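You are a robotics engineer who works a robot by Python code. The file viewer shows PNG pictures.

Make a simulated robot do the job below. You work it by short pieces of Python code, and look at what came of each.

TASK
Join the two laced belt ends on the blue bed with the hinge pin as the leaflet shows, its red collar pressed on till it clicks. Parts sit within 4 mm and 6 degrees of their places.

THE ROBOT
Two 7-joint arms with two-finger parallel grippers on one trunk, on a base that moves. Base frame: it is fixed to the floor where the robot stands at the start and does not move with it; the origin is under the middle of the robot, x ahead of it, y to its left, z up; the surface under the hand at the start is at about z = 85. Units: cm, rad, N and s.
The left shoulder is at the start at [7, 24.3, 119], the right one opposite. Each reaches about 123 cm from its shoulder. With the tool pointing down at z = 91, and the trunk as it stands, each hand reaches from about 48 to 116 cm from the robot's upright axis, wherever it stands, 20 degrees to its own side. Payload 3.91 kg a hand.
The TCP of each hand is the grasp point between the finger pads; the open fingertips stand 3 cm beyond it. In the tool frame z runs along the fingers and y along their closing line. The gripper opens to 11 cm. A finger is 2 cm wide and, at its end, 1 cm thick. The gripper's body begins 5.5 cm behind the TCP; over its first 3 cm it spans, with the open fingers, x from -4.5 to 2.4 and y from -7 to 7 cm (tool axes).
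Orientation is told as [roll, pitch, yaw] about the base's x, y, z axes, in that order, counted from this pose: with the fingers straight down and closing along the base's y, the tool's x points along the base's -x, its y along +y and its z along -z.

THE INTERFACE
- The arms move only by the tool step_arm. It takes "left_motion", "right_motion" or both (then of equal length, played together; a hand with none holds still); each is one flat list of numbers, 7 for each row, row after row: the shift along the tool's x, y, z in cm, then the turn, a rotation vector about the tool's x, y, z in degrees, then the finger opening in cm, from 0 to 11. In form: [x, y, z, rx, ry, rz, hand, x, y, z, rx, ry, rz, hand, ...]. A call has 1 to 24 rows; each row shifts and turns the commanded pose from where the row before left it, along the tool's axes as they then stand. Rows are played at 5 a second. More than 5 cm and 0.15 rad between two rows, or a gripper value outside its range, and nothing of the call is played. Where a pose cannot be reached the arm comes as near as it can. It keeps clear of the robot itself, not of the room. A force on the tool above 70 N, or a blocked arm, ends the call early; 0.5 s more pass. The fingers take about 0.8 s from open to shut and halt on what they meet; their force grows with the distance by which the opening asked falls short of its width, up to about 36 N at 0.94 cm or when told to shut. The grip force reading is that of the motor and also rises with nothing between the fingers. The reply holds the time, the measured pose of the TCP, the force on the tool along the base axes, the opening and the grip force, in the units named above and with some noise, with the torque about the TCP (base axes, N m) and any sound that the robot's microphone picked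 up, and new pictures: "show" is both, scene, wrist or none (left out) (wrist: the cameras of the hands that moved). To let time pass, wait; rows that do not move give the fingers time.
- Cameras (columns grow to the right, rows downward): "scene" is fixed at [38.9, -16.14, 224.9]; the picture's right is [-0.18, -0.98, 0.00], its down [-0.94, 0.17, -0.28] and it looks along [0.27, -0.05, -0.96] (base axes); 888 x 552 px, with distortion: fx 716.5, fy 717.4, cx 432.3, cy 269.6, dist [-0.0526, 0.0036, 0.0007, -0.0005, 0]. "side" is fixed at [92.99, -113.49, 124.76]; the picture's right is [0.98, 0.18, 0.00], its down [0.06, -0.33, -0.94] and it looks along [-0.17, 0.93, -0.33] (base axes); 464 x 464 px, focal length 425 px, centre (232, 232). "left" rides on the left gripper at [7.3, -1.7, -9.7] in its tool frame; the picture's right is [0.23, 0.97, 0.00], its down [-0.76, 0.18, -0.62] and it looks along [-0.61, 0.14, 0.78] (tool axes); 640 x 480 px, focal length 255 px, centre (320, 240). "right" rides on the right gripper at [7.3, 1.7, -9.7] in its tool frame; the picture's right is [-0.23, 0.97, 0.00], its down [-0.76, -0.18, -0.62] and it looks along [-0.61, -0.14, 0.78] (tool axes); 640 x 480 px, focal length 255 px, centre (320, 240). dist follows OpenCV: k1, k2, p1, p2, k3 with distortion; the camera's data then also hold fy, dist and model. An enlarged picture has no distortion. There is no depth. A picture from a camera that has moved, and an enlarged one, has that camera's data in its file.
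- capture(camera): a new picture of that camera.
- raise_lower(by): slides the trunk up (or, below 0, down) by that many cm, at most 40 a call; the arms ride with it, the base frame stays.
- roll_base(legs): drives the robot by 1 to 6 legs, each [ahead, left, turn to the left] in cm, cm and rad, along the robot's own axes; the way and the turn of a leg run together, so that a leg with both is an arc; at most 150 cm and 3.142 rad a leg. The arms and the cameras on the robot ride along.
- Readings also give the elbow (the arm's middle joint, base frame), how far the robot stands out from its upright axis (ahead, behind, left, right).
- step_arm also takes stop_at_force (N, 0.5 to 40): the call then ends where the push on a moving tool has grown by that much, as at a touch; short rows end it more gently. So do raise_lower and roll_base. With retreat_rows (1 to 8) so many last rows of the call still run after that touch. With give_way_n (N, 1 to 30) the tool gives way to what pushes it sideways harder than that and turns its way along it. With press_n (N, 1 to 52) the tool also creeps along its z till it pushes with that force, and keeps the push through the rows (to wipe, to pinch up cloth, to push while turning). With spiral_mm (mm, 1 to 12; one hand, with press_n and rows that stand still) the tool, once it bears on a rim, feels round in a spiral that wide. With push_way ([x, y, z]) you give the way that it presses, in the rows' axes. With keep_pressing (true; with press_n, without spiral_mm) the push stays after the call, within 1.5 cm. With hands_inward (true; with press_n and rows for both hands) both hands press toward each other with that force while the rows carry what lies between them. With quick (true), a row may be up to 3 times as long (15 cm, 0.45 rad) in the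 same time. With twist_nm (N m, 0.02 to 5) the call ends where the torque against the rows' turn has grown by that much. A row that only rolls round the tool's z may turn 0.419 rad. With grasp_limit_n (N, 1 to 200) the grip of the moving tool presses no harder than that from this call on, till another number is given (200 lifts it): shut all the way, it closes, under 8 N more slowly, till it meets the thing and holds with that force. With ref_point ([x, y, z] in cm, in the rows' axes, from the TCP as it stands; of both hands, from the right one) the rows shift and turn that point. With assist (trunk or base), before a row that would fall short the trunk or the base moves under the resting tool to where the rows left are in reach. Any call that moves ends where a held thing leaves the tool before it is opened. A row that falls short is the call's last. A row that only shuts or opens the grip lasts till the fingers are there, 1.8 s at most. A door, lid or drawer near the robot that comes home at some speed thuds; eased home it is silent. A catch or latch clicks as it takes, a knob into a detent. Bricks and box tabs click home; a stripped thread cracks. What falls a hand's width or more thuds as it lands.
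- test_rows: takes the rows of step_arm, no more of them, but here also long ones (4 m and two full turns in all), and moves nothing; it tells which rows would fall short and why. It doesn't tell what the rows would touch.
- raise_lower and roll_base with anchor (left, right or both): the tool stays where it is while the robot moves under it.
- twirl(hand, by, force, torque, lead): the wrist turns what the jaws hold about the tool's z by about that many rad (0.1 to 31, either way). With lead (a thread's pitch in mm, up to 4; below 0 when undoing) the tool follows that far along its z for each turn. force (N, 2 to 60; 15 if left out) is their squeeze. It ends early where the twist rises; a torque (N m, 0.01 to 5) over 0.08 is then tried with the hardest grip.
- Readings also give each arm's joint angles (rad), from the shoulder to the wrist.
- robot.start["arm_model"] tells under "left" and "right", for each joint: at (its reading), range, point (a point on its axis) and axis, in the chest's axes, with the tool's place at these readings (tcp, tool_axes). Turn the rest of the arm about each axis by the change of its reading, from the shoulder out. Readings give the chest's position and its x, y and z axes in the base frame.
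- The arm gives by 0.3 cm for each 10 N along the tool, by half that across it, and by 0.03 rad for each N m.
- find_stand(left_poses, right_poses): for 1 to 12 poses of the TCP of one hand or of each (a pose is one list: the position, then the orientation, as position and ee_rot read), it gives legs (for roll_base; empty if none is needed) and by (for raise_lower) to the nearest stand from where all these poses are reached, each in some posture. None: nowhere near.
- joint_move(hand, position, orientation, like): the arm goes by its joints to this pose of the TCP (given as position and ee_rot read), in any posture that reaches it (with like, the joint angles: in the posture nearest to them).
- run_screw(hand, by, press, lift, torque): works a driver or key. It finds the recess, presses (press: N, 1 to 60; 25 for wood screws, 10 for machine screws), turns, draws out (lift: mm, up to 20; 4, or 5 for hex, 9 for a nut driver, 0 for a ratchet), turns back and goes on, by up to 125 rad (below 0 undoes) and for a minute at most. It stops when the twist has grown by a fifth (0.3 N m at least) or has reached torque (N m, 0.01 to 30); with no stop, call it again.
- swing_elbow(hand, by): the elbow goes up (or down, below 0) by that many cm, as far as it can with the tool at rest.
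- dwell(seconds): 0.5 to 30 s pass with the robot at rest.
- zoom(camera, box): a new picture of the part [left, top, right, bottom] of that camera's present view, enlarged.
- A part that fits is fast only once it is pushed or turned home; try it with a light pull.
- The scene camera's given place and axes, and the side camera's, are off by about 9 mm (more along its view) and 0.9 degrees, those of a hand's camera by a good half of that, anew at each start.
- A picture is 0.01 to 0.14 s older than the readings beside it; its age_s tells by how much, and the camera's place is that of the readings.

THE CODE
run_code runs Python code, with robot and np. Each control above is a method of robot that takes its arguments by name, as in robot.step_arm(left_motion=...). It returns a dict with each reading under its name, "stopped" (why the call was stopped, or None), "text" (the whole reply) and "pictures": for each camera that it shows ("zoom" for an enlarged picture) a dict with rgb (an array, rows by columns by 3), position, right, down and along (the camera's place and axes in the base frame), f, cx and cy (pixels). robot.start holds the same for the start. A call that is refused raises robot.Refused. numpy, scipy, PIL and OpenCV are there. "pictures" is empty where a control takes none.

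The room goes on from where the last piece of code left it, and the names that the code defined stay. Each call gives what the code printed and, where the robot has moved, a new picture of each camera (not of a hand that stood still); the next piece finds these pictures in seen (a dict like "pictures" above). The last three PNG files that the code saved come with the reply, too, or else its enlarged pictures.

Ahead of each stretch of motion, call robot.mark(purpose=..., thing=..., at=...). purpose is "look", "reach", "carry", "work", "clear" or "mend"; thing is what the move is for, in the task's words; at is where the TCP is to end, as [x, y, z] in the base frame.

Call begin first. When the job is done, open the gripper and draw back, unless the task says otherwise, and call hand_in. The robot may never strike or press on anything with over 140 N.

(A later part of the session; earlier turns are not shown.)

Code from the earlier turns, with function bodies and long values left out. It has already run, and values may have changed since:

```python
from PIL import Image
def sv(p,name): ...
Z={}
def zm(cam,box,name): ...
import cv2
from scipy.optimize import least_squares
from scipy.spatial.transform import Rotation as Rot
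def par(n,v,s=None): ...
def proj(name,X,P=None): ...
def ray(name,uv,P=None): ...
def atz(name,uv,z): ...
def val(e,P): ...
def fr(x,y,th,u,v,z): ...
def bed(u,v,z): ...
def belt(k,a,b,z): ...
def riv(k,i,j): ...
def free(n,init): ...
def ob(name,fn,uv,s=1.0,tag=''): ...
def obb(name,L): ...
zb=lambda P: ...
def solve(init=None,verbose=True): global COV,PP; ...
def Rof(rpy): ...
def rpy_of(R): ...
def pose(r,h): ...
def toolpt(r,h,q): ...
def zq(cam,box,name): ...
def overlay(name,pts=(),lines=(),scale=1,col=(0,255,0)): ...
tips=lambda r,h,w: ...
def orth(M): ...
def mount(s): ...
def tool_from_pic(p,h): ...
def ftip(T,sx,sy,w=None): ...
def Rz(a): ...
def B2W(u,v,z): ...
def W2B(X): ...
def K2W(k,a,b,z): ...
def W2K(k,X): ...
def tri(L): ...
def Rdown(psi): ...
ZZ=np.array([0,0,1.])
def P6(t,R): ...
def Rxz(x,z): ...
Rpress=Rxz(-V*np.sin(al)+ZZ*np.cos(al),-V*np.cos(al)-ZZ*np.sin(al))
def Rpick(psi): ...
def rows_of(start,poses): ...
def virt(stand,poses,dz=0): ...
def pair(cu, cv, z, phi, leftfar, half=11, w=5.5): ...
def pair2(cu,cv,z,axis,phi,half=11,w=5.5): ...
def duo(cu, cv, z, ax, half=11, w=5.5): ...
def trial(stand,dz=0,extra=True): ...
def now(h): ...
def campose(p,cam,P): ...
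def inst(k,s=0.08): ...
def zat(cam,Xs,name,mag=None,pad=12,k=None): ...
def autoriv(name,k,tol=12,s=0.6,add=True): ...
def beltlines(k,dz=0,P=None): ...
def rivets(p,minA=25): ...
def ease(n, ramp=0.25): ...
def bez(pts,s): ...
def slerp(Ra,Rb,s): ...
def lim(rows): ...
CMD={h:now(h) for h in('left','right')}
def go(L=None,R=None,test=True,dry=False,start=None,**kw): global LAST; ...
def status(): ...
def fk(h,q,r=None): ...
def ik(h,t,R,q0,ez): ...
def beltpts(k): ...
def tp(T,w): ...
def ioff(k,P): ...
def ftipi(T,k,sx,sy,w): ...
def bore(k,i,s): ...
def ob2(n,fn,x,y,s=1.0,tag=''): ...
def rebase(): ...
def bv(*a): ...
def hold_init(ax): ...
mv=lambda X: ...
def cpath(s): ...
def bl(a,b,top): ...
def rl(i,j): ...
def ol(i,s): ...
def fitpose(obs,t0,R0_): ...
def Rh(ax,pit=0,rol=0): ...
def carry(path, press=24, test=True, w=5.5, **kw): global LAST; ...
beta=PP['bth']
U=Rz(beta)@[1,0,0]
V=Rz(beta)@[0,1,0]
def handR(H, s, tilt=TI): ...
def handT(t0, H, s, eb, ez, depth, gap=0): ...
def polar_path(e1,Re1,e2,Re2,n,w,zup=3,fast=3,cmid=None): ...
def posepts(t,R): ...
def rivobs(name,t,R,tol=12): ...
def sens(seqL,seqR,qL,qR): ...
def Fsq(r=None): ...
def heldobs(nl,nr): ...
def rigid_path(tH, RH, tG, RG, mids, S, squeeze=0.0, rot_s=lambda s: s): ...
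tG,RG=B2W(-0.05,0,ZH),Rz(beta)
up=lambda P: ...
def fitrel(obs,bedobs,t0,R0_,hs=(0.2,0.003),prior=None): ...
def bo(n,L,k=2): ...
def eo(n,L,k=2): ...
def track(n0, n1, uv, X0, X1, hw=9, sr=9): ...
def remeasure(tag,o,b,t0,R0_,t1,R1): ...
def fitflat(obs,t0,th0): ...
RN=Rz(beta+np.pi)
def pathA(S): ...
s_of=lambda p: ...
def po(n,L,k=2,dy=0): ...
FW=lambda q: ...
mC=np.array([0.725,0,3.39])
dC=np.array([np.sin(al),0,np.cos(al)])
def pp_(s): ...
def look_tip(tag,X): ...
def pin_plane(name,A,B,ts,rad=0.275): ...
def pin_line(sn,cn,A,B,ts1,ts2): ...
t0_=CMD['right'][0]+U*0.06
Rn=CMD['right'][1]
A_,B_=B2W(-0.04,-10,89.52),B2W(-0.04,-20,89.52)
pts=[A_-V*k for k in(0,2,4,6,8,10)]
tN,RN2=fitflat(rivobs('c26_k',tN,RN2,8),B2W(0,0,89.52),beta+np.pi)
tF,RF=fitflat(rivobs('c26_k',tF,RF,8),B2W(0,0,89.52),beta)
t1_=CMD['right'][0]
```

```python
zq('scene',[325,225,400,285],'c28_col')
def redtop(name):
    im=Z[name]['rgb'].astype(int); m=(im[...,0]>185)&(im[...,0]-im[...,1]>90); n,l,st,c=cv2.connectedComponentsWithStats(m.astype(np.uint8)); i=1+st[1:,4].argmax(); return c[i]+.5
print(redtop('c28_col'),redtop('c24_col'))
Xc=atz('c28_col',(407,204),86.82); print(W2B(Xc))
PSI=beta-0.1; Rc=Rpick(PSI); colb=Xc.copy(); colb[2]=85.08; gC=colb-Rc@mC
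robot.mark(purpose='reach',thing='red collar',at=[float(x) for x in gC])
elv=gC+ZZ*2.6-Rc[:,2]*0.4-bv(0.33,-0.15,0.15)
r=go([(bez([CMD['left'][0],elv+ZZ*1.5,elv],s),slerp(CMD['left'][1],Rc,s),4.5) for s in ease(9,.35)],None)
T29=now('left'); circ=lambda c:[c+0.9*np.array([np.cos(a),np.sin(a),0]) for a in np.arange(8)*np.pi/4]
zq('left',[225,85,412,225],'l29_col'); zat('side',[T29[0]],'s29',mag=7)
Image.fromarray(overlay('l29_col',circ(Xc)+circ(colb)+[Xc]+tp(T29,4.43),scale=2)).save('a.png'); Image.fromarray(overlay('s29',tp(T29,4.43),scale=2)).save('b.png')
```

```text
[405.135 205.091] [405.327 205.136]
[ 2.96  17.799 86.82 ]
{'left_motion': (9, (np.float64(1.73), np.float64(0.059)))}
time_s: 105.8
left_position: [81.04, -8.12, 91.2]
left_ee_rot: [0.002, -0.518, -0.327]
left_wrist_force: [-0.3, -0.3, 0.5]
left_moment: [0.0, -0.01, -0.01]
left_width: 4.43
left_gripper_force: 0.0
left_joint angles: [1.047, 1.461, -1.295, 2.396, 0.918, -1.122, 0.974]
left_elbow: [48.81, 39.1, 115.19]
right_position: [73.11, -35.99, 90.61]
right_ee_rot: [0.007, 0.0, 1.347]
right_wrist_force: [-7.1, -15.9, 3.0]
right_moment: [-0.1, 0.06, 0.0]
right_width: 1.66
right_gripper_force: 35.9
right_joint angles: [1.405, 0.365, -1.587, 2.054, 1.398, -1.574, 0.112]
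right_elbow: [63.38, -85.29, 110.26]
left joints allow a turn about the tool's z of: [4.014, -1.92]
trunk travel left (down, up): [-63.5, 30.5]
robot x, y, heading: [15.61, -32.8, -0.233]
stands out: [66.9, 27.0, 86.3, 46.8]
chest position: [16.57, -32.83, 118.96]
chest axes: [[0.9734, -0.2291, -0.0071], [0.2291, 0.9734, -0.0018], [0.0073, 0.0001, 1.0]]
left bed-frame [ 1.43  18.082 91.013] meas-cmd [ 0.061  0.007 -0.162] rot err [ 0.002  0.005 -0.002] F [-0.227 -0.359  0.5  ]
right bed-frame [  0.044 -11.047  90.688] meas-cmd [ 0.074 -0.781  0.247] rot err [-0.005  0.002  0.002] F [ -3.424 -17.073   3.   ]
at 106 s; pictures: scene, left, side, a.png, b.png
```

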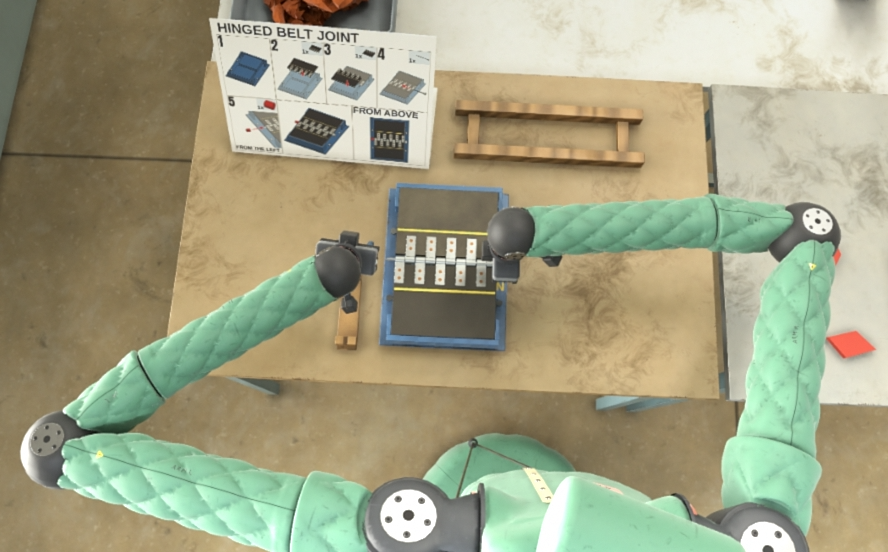

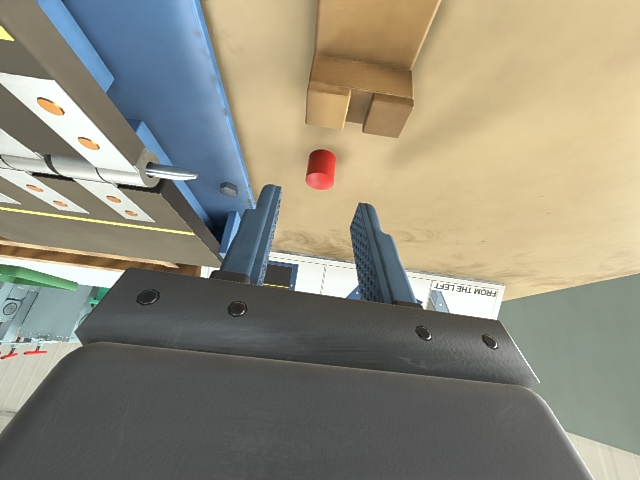

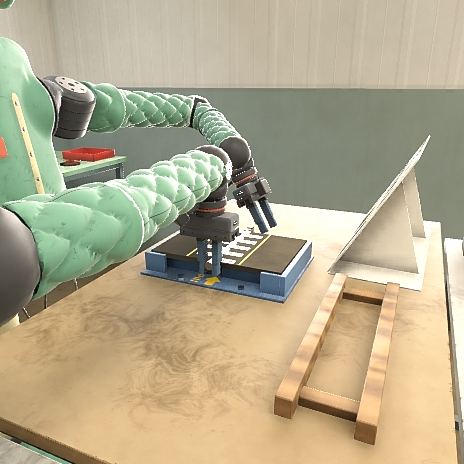

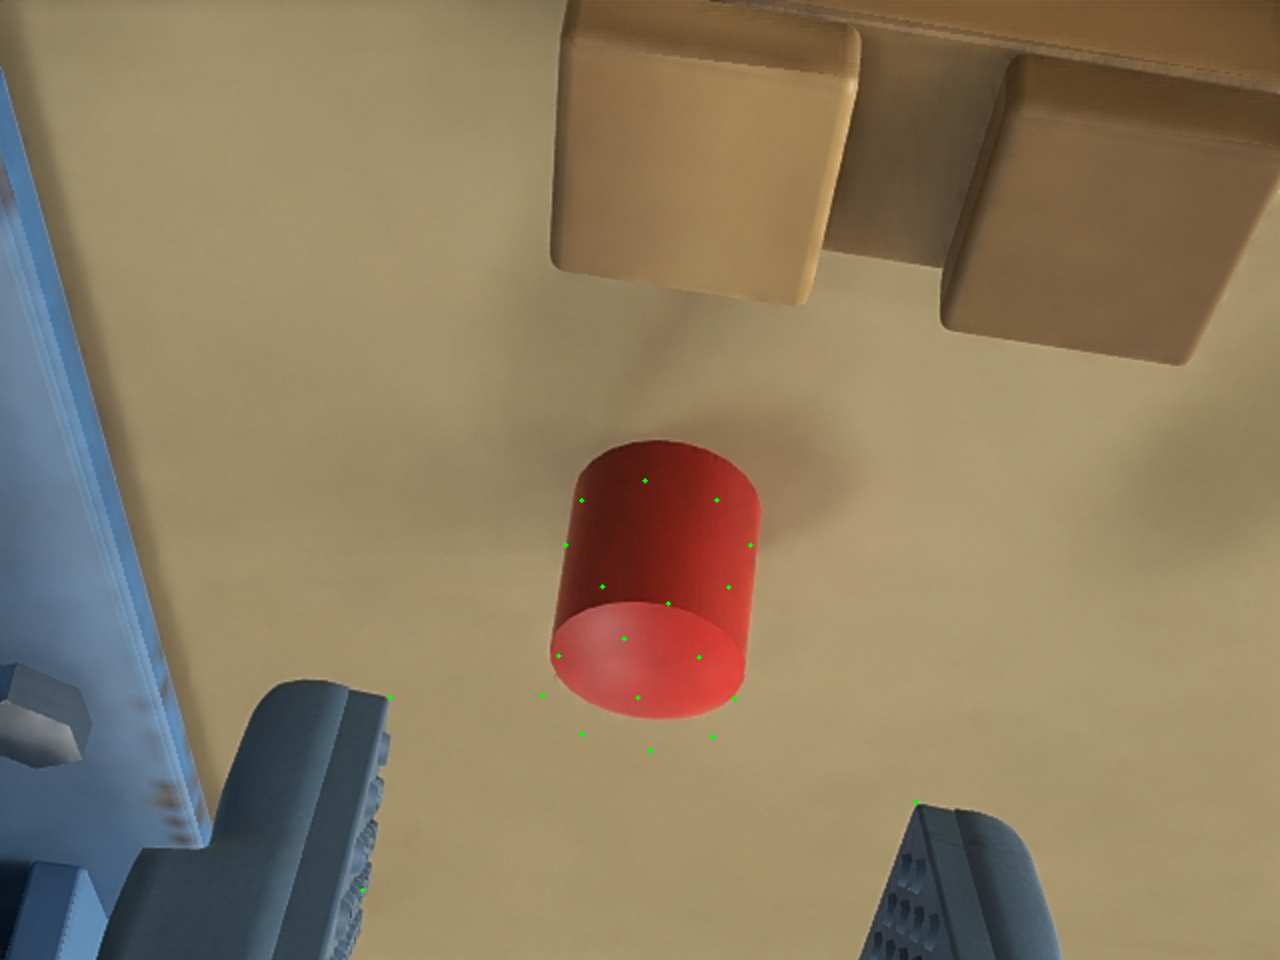

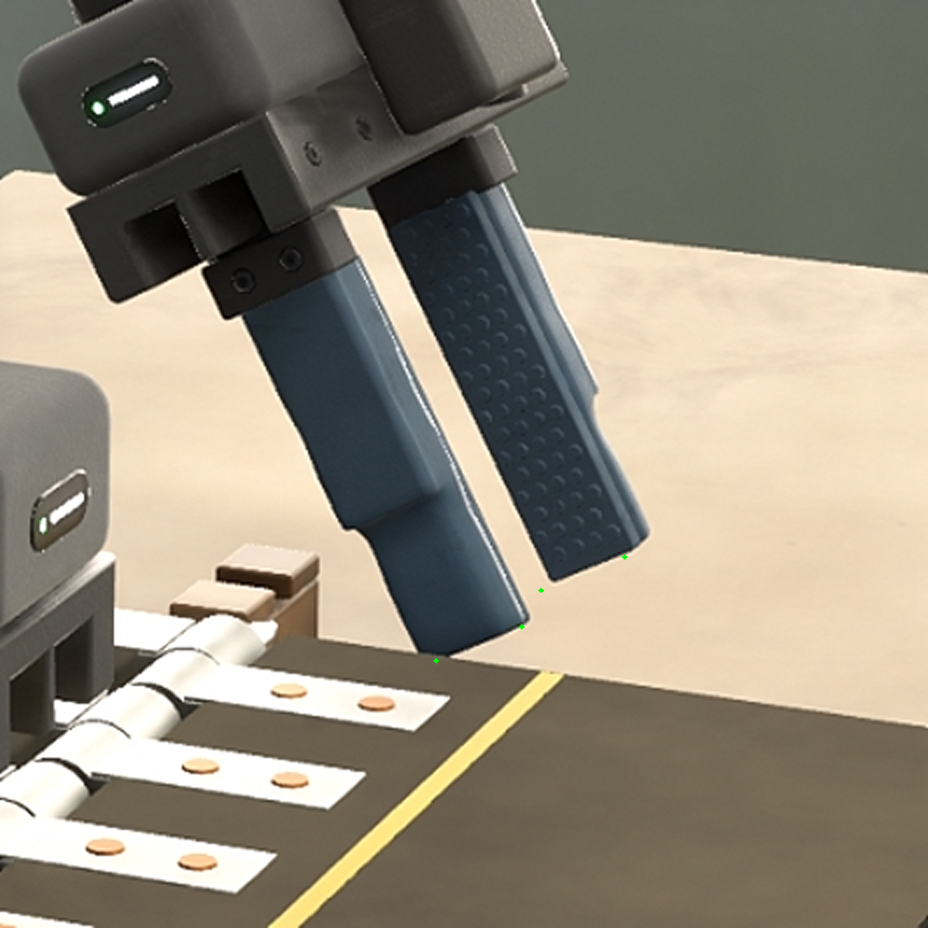

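```python
def hand_off(world_obs,tool_obs,T):
    f=lambda d: np.concatenate([proj(n,X-d)-np.array(uv) for n,X,uv in world_obs]+[2*(proj(n,T[0]+T[1]@np.array(q)+d)-np.array(uv)) for n,q,uv in tool_obs])
    S=least_squares(f,np.zeros(3)); print('res',S.fun); return S.x
fq=lambda sx,sy,w:[sx*PP['fw'],sy*(PP['fo']+(w-11)/2),PP['fz']]
dL=hand_off([('l29_col',Xc,(324,330.5))],[('s29',fq(1,1,4.43),(551/2,582/2)),('s29',fq(-1,1,4.43),(634/2,549/2)),('s29',fq(-1,-1,4.43),(531/2,620/2))],T29); print(Rz(-beta)@dL)
zq('left',[120,130,227,210],'l29_tip')
move=gC-(T29[0]+dL); print(Rz(-beta)@move)
tg_=CMD['left'][0]+move
r=go([(CMD['left'][0]+move*s,Rc,4.5) for s in ease(5,.4)]+[(tg_,Rc,0)]*2,None)
T30=now('left'); zq('left',[260,150,380,240],'l30_col')
cpts=lambda T,m:[T[0]+T[1]@(m-dC*k+0.9*(np.cos(a)*np.array([0,1,0])+np.sin(a)*np.cross([0,1,0],dC))) for k in(0,1.75) for a in np.arange(12)*np.pi/6]
Image.fromarray(overlay('l30_col',cpts(T30,mC),scale=2)).save('a.png'); sv(Z['l29_tip'],'b.png')
```

```text
res [ 0.777  2.354 -0.023  0.129  0.782 -0.393  0.889 -1.671]
[ 0.212 -0.064  0.22 ]
[ 0.256 -0.113 -2.855]
{'left_motion': (7, (np.float64(0.8), np.float64(0.0)))}
time_s: 108.0
left_position: [81.19, -8.25, 88.3]
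left_ee_rot: [0.0, -0.522, -0.325]
left_wrist_force: [-0.1, -0.5, -0.3]
left_mean force: [-0.43, 0.32, 0.2]
left_moment: [0.0, 0.05, 0.0]
left_width: 1.68
left_gripper_force: 36.0
left_joint angles: [1.005, 1.445, -1.314, 2.377, 0.857, -1.087, 0.995]
left_elbow: [49.28, 38.75, 114.25]
right_position: [73.11, -35.98, 90.61]
right_ee_rot: [0.007, 0.0, 1.347]
right_wrist_force: [-7.5, -15.7, 2.4]
right_mean force: [-8.36, -15.4, 2.68]
right_moment: [-0.15, 0.09, 0.03]
right_width: 1.66
right_gripper_force: 36.0
right_joint angles: [1.405, 0.365, -1.587, 2.054, 1.398, -1.574, 0.112]
right_elbow: [63.38, -85.29, 110.26]
left joints allow a turn about the tool's z of: [4.014, -1.92]
trunk travel left (down, up): [-63.5, 30.5]
robot x, y, heading: [15.61, -32.8, -0.233]
stands out: [66.9, 27.0, 86.2, 46.8]
chest position: [16.58, -32.83, 118.96]
chest axes: [[0.9734, -0.2291, -0.0072], [0.2291, 0.9734, -0.0018], [0.0074, 0.0001, 1.0]]
left bed-frame [ 1.87  17.902 88.488] meas-cmd [ 0.245 -0.061  0.168] rot err [ 0.001  0.    -0.004] F [ 0.013 -0.51  -0.3  ]
right bed-frame [  0.047 -11.049  90.688] meas-cmd [ 0.077 -0.782  0.246] rot err [-0.005  0.002  0.002] F [ -3.858 -16.966   2.4  ]
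at 108 s; pictures: scene, left, side, a.png, b.png
```

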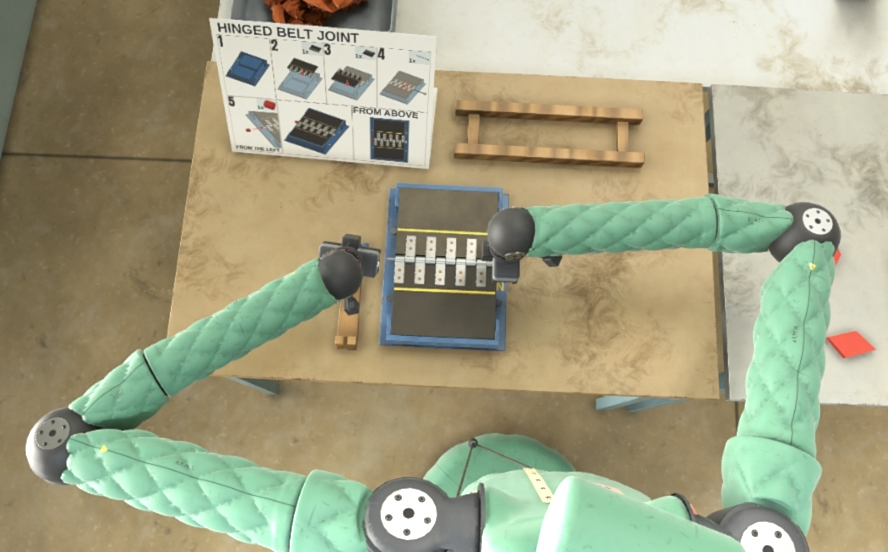

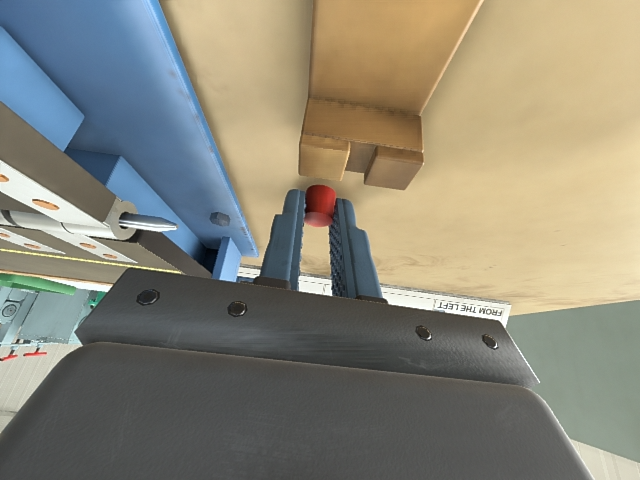

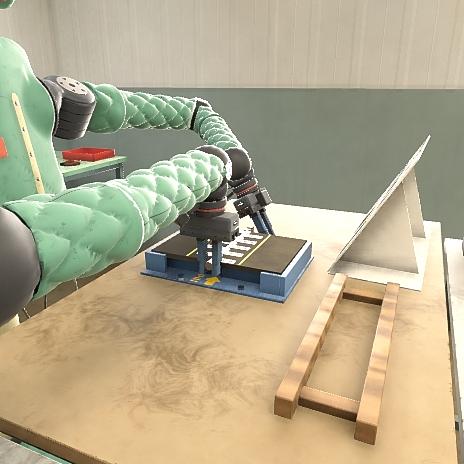

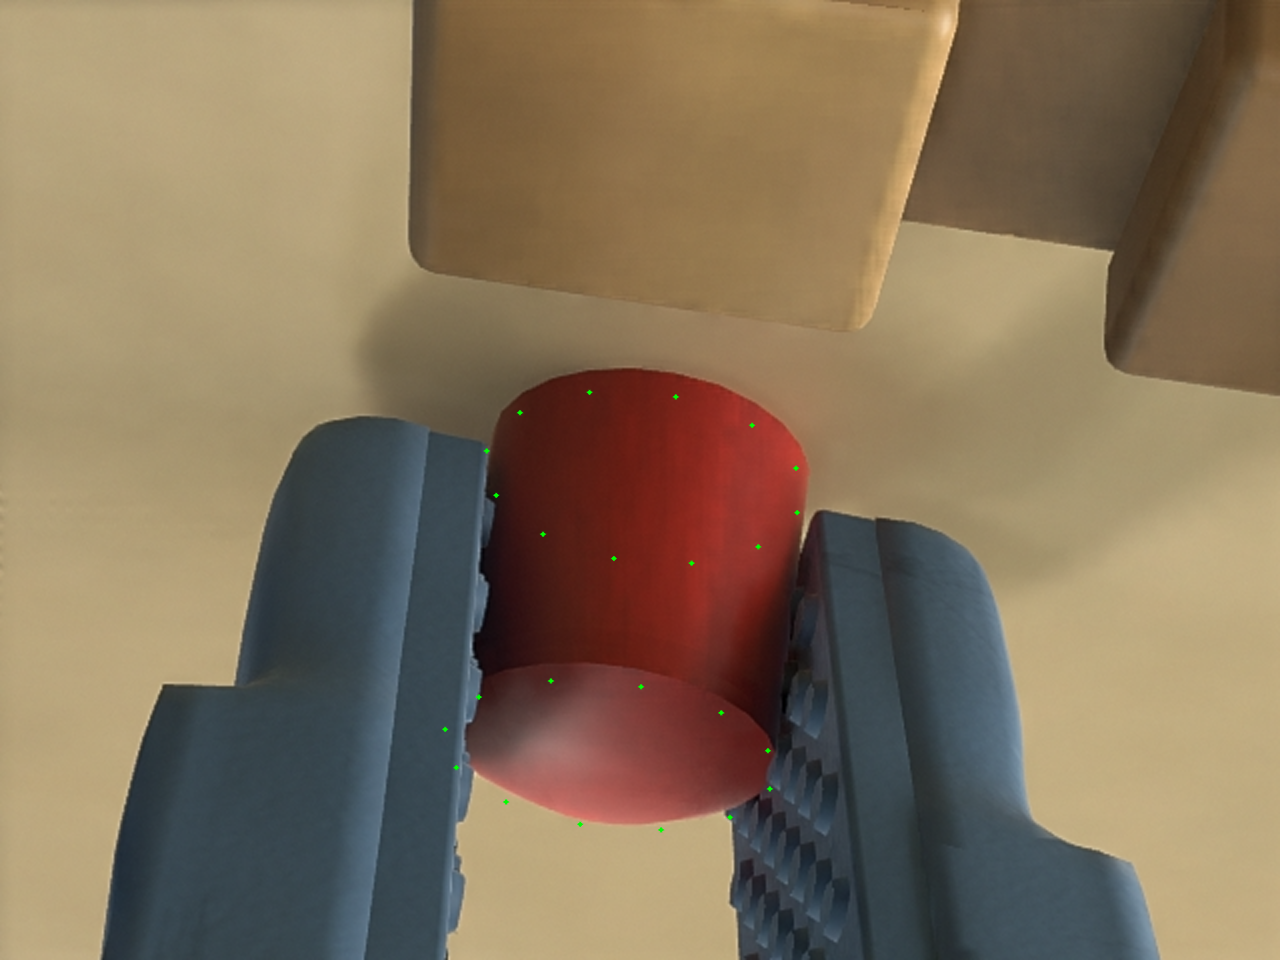

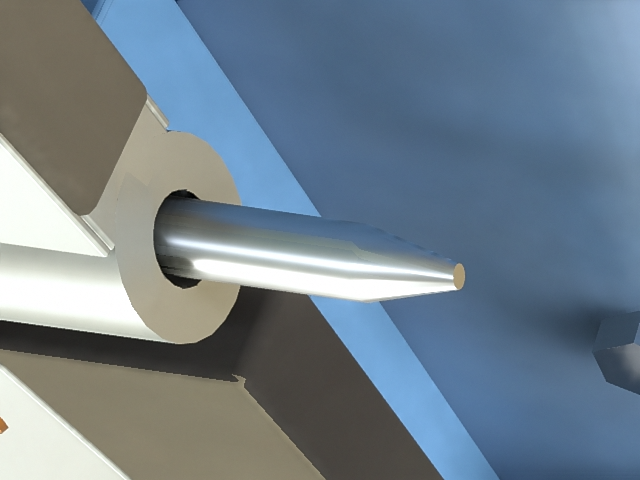

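```python
mC2=mC+np.array([0.15,0.03,0.02])
Xp=atz('c28_k',(185,231),89.52); print('pin tip',W2B(Xp), W2B(atz('l29_tip',(459,276),89.52-dL[2])+dL))
M0=CMD['left'][0]+Rc@mC2; Me=B2W(-0.02-0.35,13.3+0.1,89.52-0.25)
hull=[[x,y,z] for x in(-2.4,2.4) for y in(-5.7,5.7) for z in(-5.5,-11)]+[[-4.5,y,z] for y in(-2,2) for z in(-6,-11)]+[[x,y,z] for x in(6,10.6) for y in(-3.6,0) for z in(-9,-13.5)]+[[x,y,3] for x in(-1,1) for y in(-1.9,1.9)]
L=[]
e=ease(22,.2)
for s in e:
    R=slerp(Rc,Rpress,np.clip((s-0.06)/0.9,0,1)); M=bez([M0,M0+ZZ*8,Me+V*6+ZZ*2,Me+V*3,Me],s); t=M-R@mC2; L.append((t,R,0))
    H=np.array([W2B(t+R@np.array(q,float)) for q in hull]); print(W2B(M),'lowest body',H[:20][H[:20,2].argmin()],'rightmost',H[H[:,1].argmin()])
go(L,None,dry=True)
```

```text
pin tip [-0.024 11.979 89.52 ] [-0.026 11.955 89.52 ]
[ 2.567 17.9   85.366] lowest body [-12.349  15.748  91.251] rightmost [ 0.385 12.36  94.72 ]
[ 2.544 17.911 86.121] lowest body [-12.372  15.76   92.006] rightmost [ 0.361 12.372 95.475]
[ 2.474 17.942 87.095] lowest body [-11.96   19.139  93.324] rightmost [ 0.677 12.573 96.628]
[ 2.327 17.999 88.159] lowest body [-2.79  24.326 95.061] rightmost [-2.768 12.976 96.119]
[ 2.121 18.063 89.043] lowest body [-2.958 24.476 95.895] rightmost [-1.973 13.261 97.687]
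[ 1.877 18.116 89.707] lowest body [-3.175 24.613 96.499] rightmost [-1.189 13.655 98.94 ]
[ 1.61  18.144 90.178] lowest body [-3.425 24.722 96.905] rightmost [-0.417 14.14  99.894]
[ 1.334 18.136 90.485] lowest body [-3.696 24.791 97.139] rightmost [ -8.566  14.223 102.669]
[ 1.059 18.082 90.652] lowest body [ 0.28  27.023 97.11 ] rightmost [ -7.591  14.335 103.801]
[ 0.795 17.974 90.704] lowest body [-0.207 27.271 96.604] rightmost [ -6.556  14.551 104.705]
[ 0.549 17.806 90.664] lowest body [-0.743 27.402 96.003] rightmost [ -5.472  14.861 105.389]
[ 0.328 17.575 90.553] lowest body [-1.317 27.407 95.337] rightmost [ -4.356  15.254 105.864]
[ 0.136 17.279 90.391] lowest body [-1.918 27.28  94.636] rightmost [ -3.225  15.718 106.14 ]
[-0.024 16.918 90.199] lowest body [-2.538 27.02  93.927] rightmost [ 1.511 16.17  91.196]
[-0.15  16.495 89.992] lowest body [-3.167 26.626 93.237] rightmost [ 1.506 15.933 90.913]
[-0.245 16.014 89.788] lowest body [ 0.44  26.691 92.405] rightmost [ 1.513 15.642 90.612]
[-0.309 15.481 89.602] lowest body [-0.271 26.339 91.453] rightmost [ 1.528 15.298 90.308]
[-0.348 14.905 89.446] lowest body [-1.022 25.841 90.574] rightmost [ 1.545 14.907 90.018]
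[-0.365 14.33  89.339] lowest body [-1.764 25.244 89.833] rightmost [ 1.558 14.501 89.768]
[-0.369 13.88  89.289] lowest body [-2.345 24.715 89.339] rightmost [-2.239 14.171 89.602]
[-0.37  13.568 89.272] lowest body [ 1.654 24.406 89.322] rightmost [-2.24  13.859 89.586]
[-0.37 13.4  89.27] lowest body [ 1.654 24.238 89.32 ] rightmost [-2.24  13.691 89.583]
{'left_motion': (22, (np.float64(1.13), np.float64(0.127)))}
every row is in reach
at 108 s; pictures: scene, side
```

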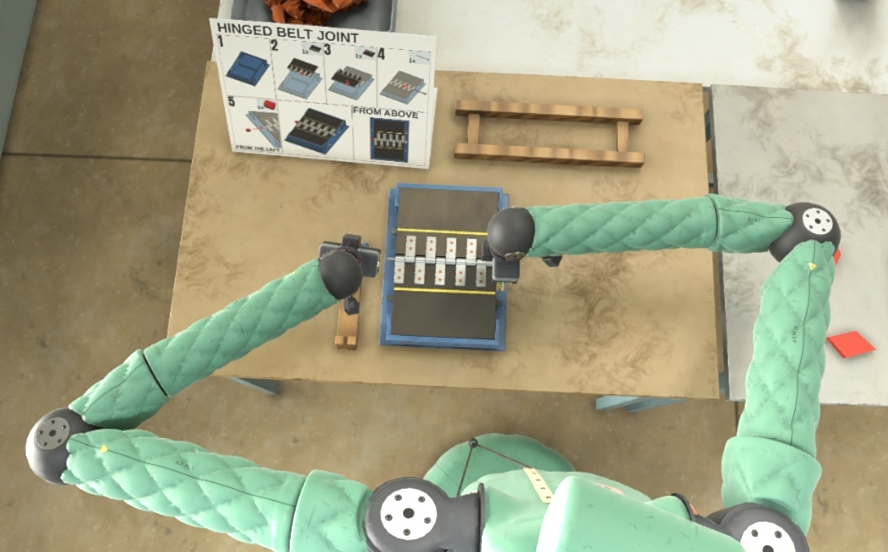

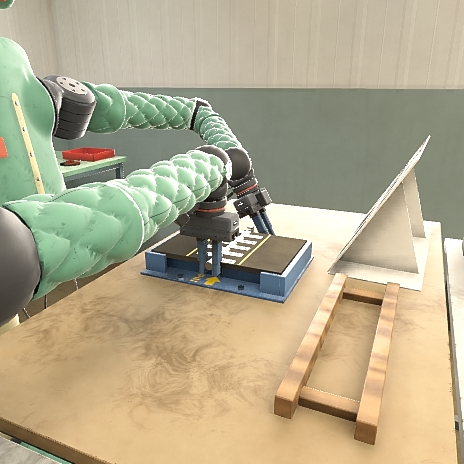

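```python
robot.mark(purpose='carry',thing='red collar',at=[float(x) for x in L[-1][0]])
r=go(L,None)
def look_col(tag,M):
    T=now('left'); zat('side',[M],'s'+tag,mag=12); zat('scene',[M],'c'+tag,mag=12); zq('left',[240,105,400,225],'l'+tag)
    ring=[M+0.9*(np.cos(a)*U+np.sin(a)*ZZ) for a in np.arange(8)*np.pi/4]+[M,Xp]
    Image.fromarray(overlay('s'+tag,ring,scale=2)).save('a.png'); Image.fromarray(overlay('c'+tag,ring)).save('b.png')
    Image.fromarray(overlay('l'+tag,[T[0]+T[1]@(mC2+dC*k) for k in(0,1,2,3,4)]+cpts(T,mC2),scale=2)).save('c.png'); return T
T31=look_col('31',B2W(-0.02,13.3,89.52))
```

```text
{'left_motion': (22, (np.float64(1.13), np.float64(0.127)))}
time_s: 112.7
left_position: [79.01, -8.92, 90.19]
left_ee_rot: [0.002, 1.049, 1.35]
left_wrist_force: [0.2, 0.1, -0.3]
left_moment: [-0.01, 0.0, -0.02]
left_width: 1.68
left_gripper_force: 36.1
left_joint angles: [0.883, 1.492, -1.239, 2.066, 2.477, -0.909, 1.602]
left_elbow: [46.65, 39.86, 114.86]
right_position: [73.1, -35.98, 90.61]
right_ee_rot: [0.007, 0.0, 1.347]
right_wrist_force: [-9.0, -15.5, 2.3]
right_moment: [-0.13, 0.06, 0.02]
right_width: 1.66
right_gripper_force: 35.9
right_joint angles: [1.405, 0.367, -1.587, 2.056, 1.398, -1.574, 0.112]
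right_elbow: [63.38, -85.29, 110.26]
left joints allow a turn about the tool's z of: [4.538, -1.396]
trunk travel left (down, up): [-63.5, 30.5]
robot x, y, heading: [15.61, -32.8, -0.233]
stands out: [66.9, 27.0, 86.5, 46.8]
chest position: [16.59, -32.78, 118.96]
chest axes: [[0.9734, -0.229, -0.0072], [0.229, 0.9734, -0.0022], [0.0075, 0.0005, 1.0]]
left bed-frame [-0.297 16.813 90.218] meas-cmd [0.045 0.022 0.   ] rot err [-0.004  0.001 -0.005] F [ 0.173  0.142 -0.3  ]
right bed-frame [  0.037 -11.043  90.696] meas-cmd [ 0.067 -0.777  0.255] rot err [-0.005  0.002  0.002] F [ -5.366 -17.101   2.3  ]
at 113 s; pictures: scene, left, side, a.png, b.png, c.png
```

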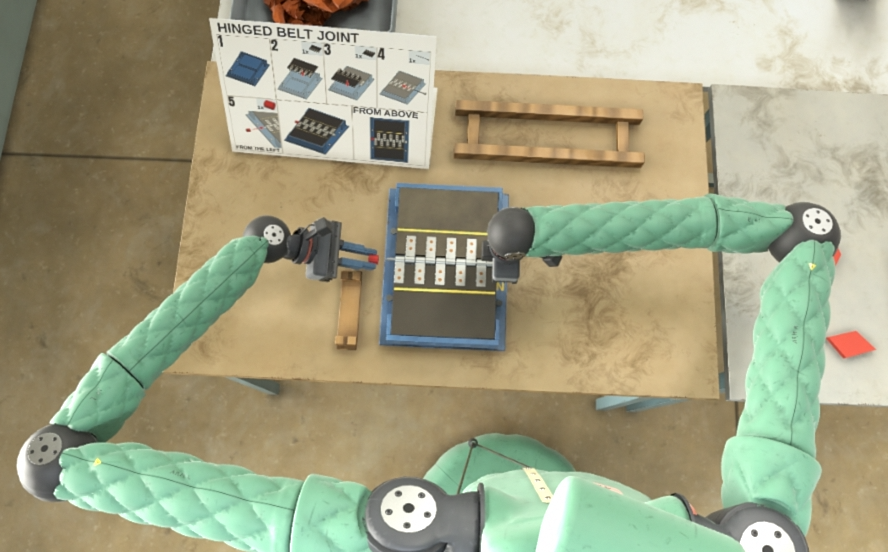

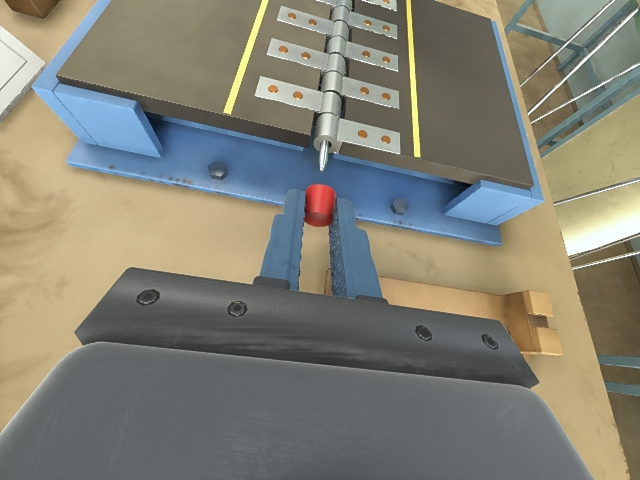

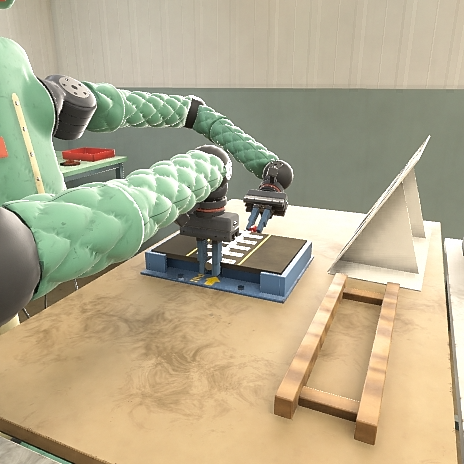

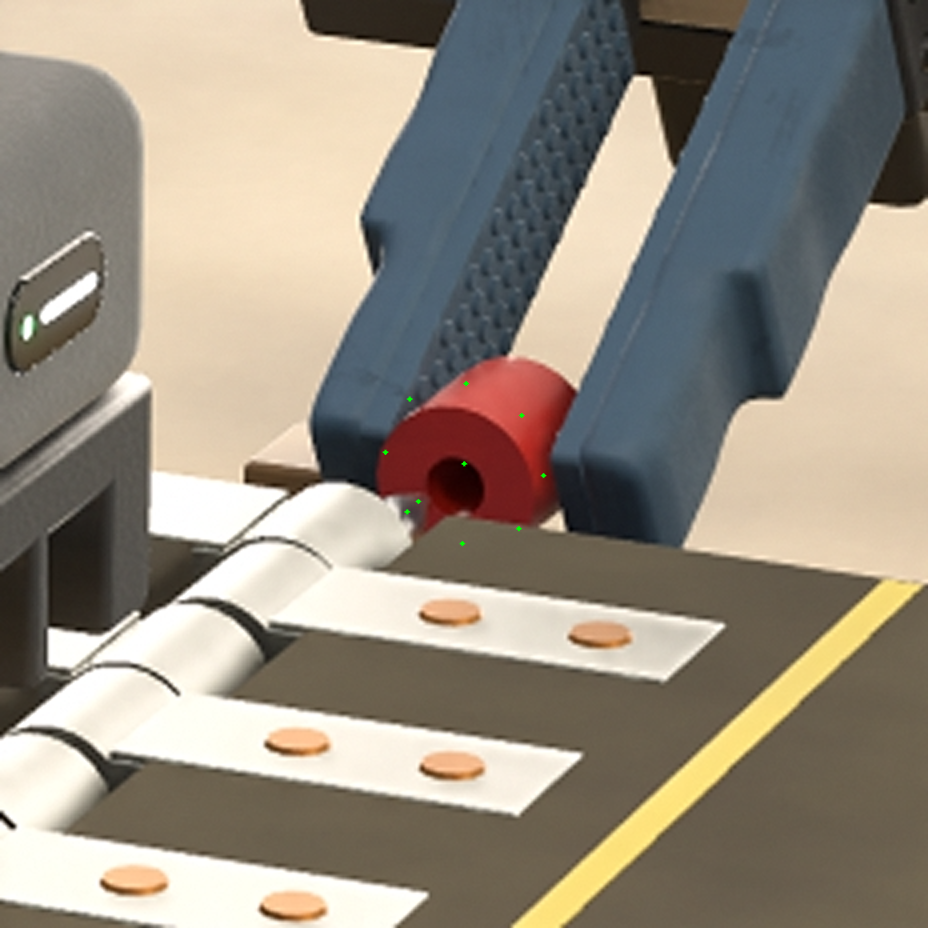

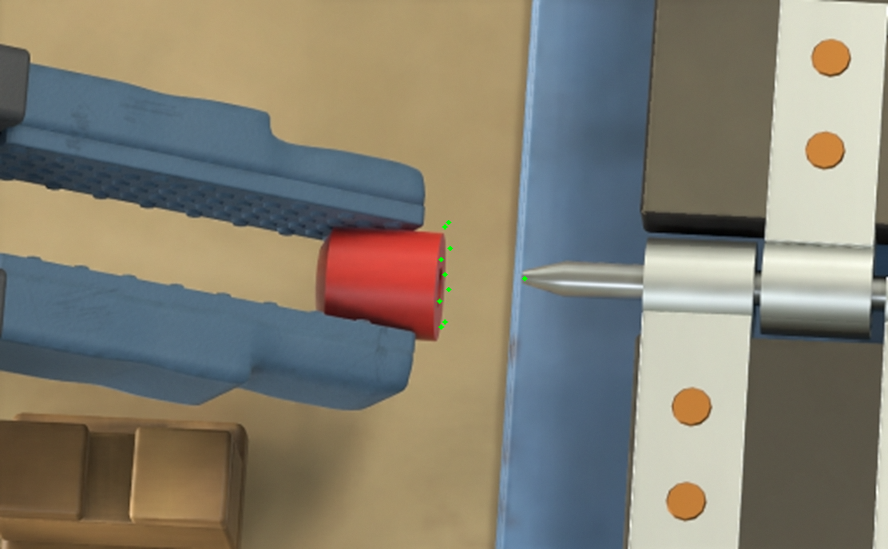

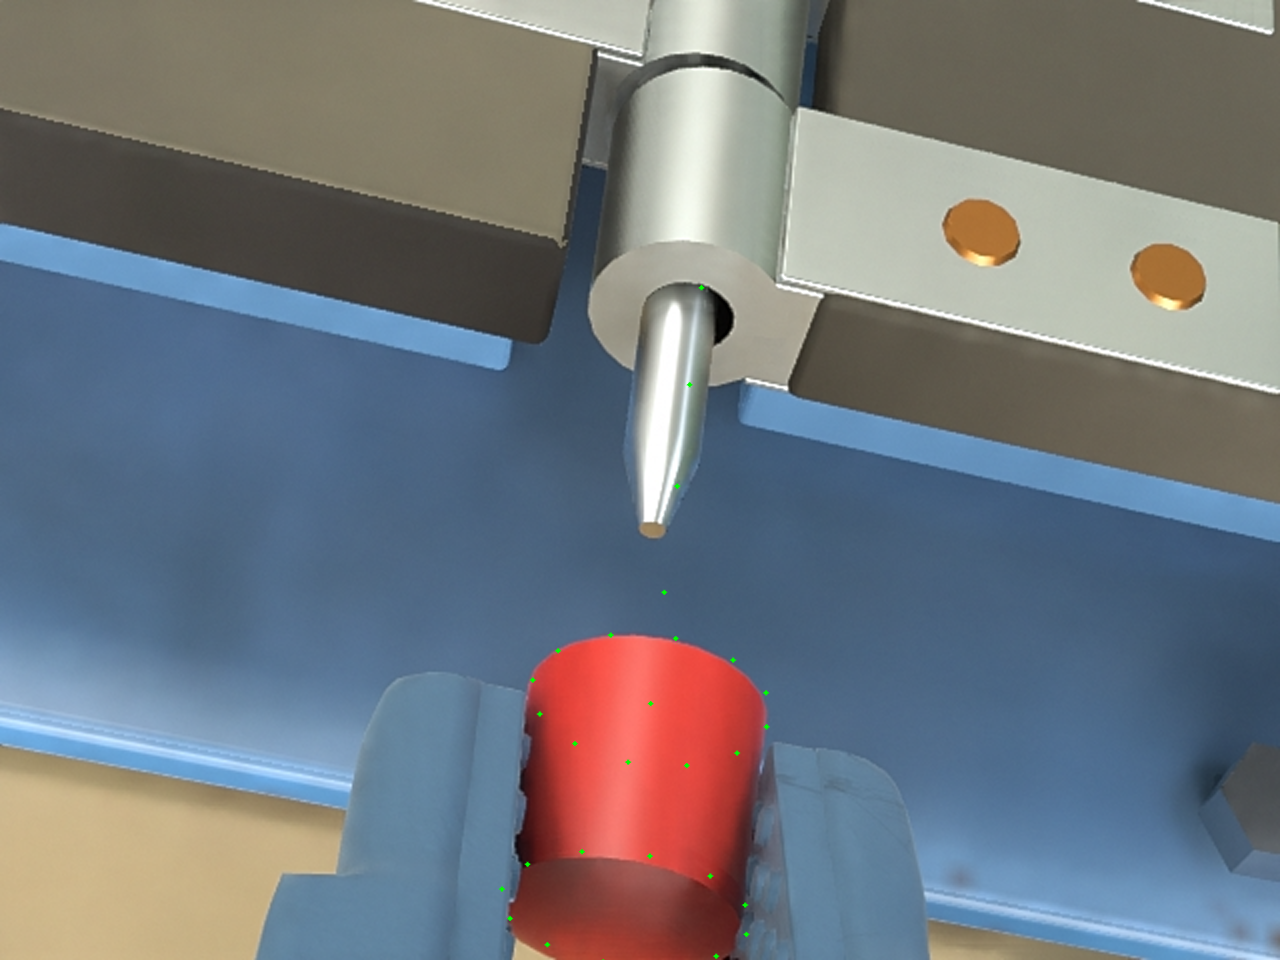

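```python
Mm,e=tri([('s31',(228,242.5)),('c31',(441,286.5))]); Xp=atz('c31',(522,275),89.53); print(W2B(Mm),e,W2B(Xp))
Mg=Xp+V*0.15; mv=Mg-Mm; print(Rz(-beta)@mv); lat=mv-V*(mv@V)
robot.mark(purpose='work',thing='red collar',at=[float(x) for x in CMD['left'][0]+mv-V*1.7])
r=go([(CMD['left'][0]+lat*min(1,1.5*s)+V*(mv@V)*s,CMD['left'][1],0) for s in ease(4,.4)],None)
T32=look_col('32',Mg)
```

```text
[-0.143 13.379 89.237] [0.004, 0.004] [ 0.033 12.027 89.53 ]
[ 0.176 -1.202  0.293]
{'left_motion': (4, (np.float64(0.45), np.float64(0.0)))}
time_s: 113.8
left_position: [78.89, -10.16, 90.5]
left_ee_rot: [0.0, 1.049, 1.348]
left_wrist_force: [-0.1, -0.5, -0.9]
left_moment: [-0.01, -0.02, 0.01]
left_width: 1.68
left_gripper_force: 36.5
left_joint angles: [0.983, 1.482, -1.335, 2.079, 2.471, -0.89, 1.621]
left_elbow: [47.51, 39.26, 114.96]
right_position: [73.1, -35.97, 90.61]
right_ee_rot: [0.007, 0.0, 1.347]
right_wrist_force: [-8.2, -14.6, 1.6]
right_moment: [-0.16, 0.11, 0.05]
right_width: 1.66
right_gripper_force: 36.2
right_joint angles: [1.405, 0.367, -1.587, 2.056, 1.4, -1.576, 0.112]
right_elbow: [63.38, -85.29, 110.26]
left joints allow a turn about the tool's z of: [4.712, -1.396]
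trunk travel left (down, up): [-63.5, 30.5]
robot x, y, heading: [15.61, -32.8, -0.233]
stands out: [66.9, 27.0, 86.4, 46.8]
chest position: [16.62, -32.93, 119.03]
chest axes: [[0.9734, -0.229, -0.0072], [0.229, 0.9734, -0.0022], [0.0075, 0.0005, 1.0]]
left bed-frame [-0.151 15.567 90.586] meas-cmd [ 0.015 -0.021  0.075] rot err [-0.002 -0.    -0.004] F [ 0.013 -0.51  -0.9  ]
right bed-frame [  0.037 -11.044  90.696] meas-cmd [ 0.066 -0.778  0.254] rot err [-0.005  0.002  0.001] F [ -4.784 -16.047   1.6  ]
at 114 s; pictures: scene, left, side, a.png, b.png, c.png
```

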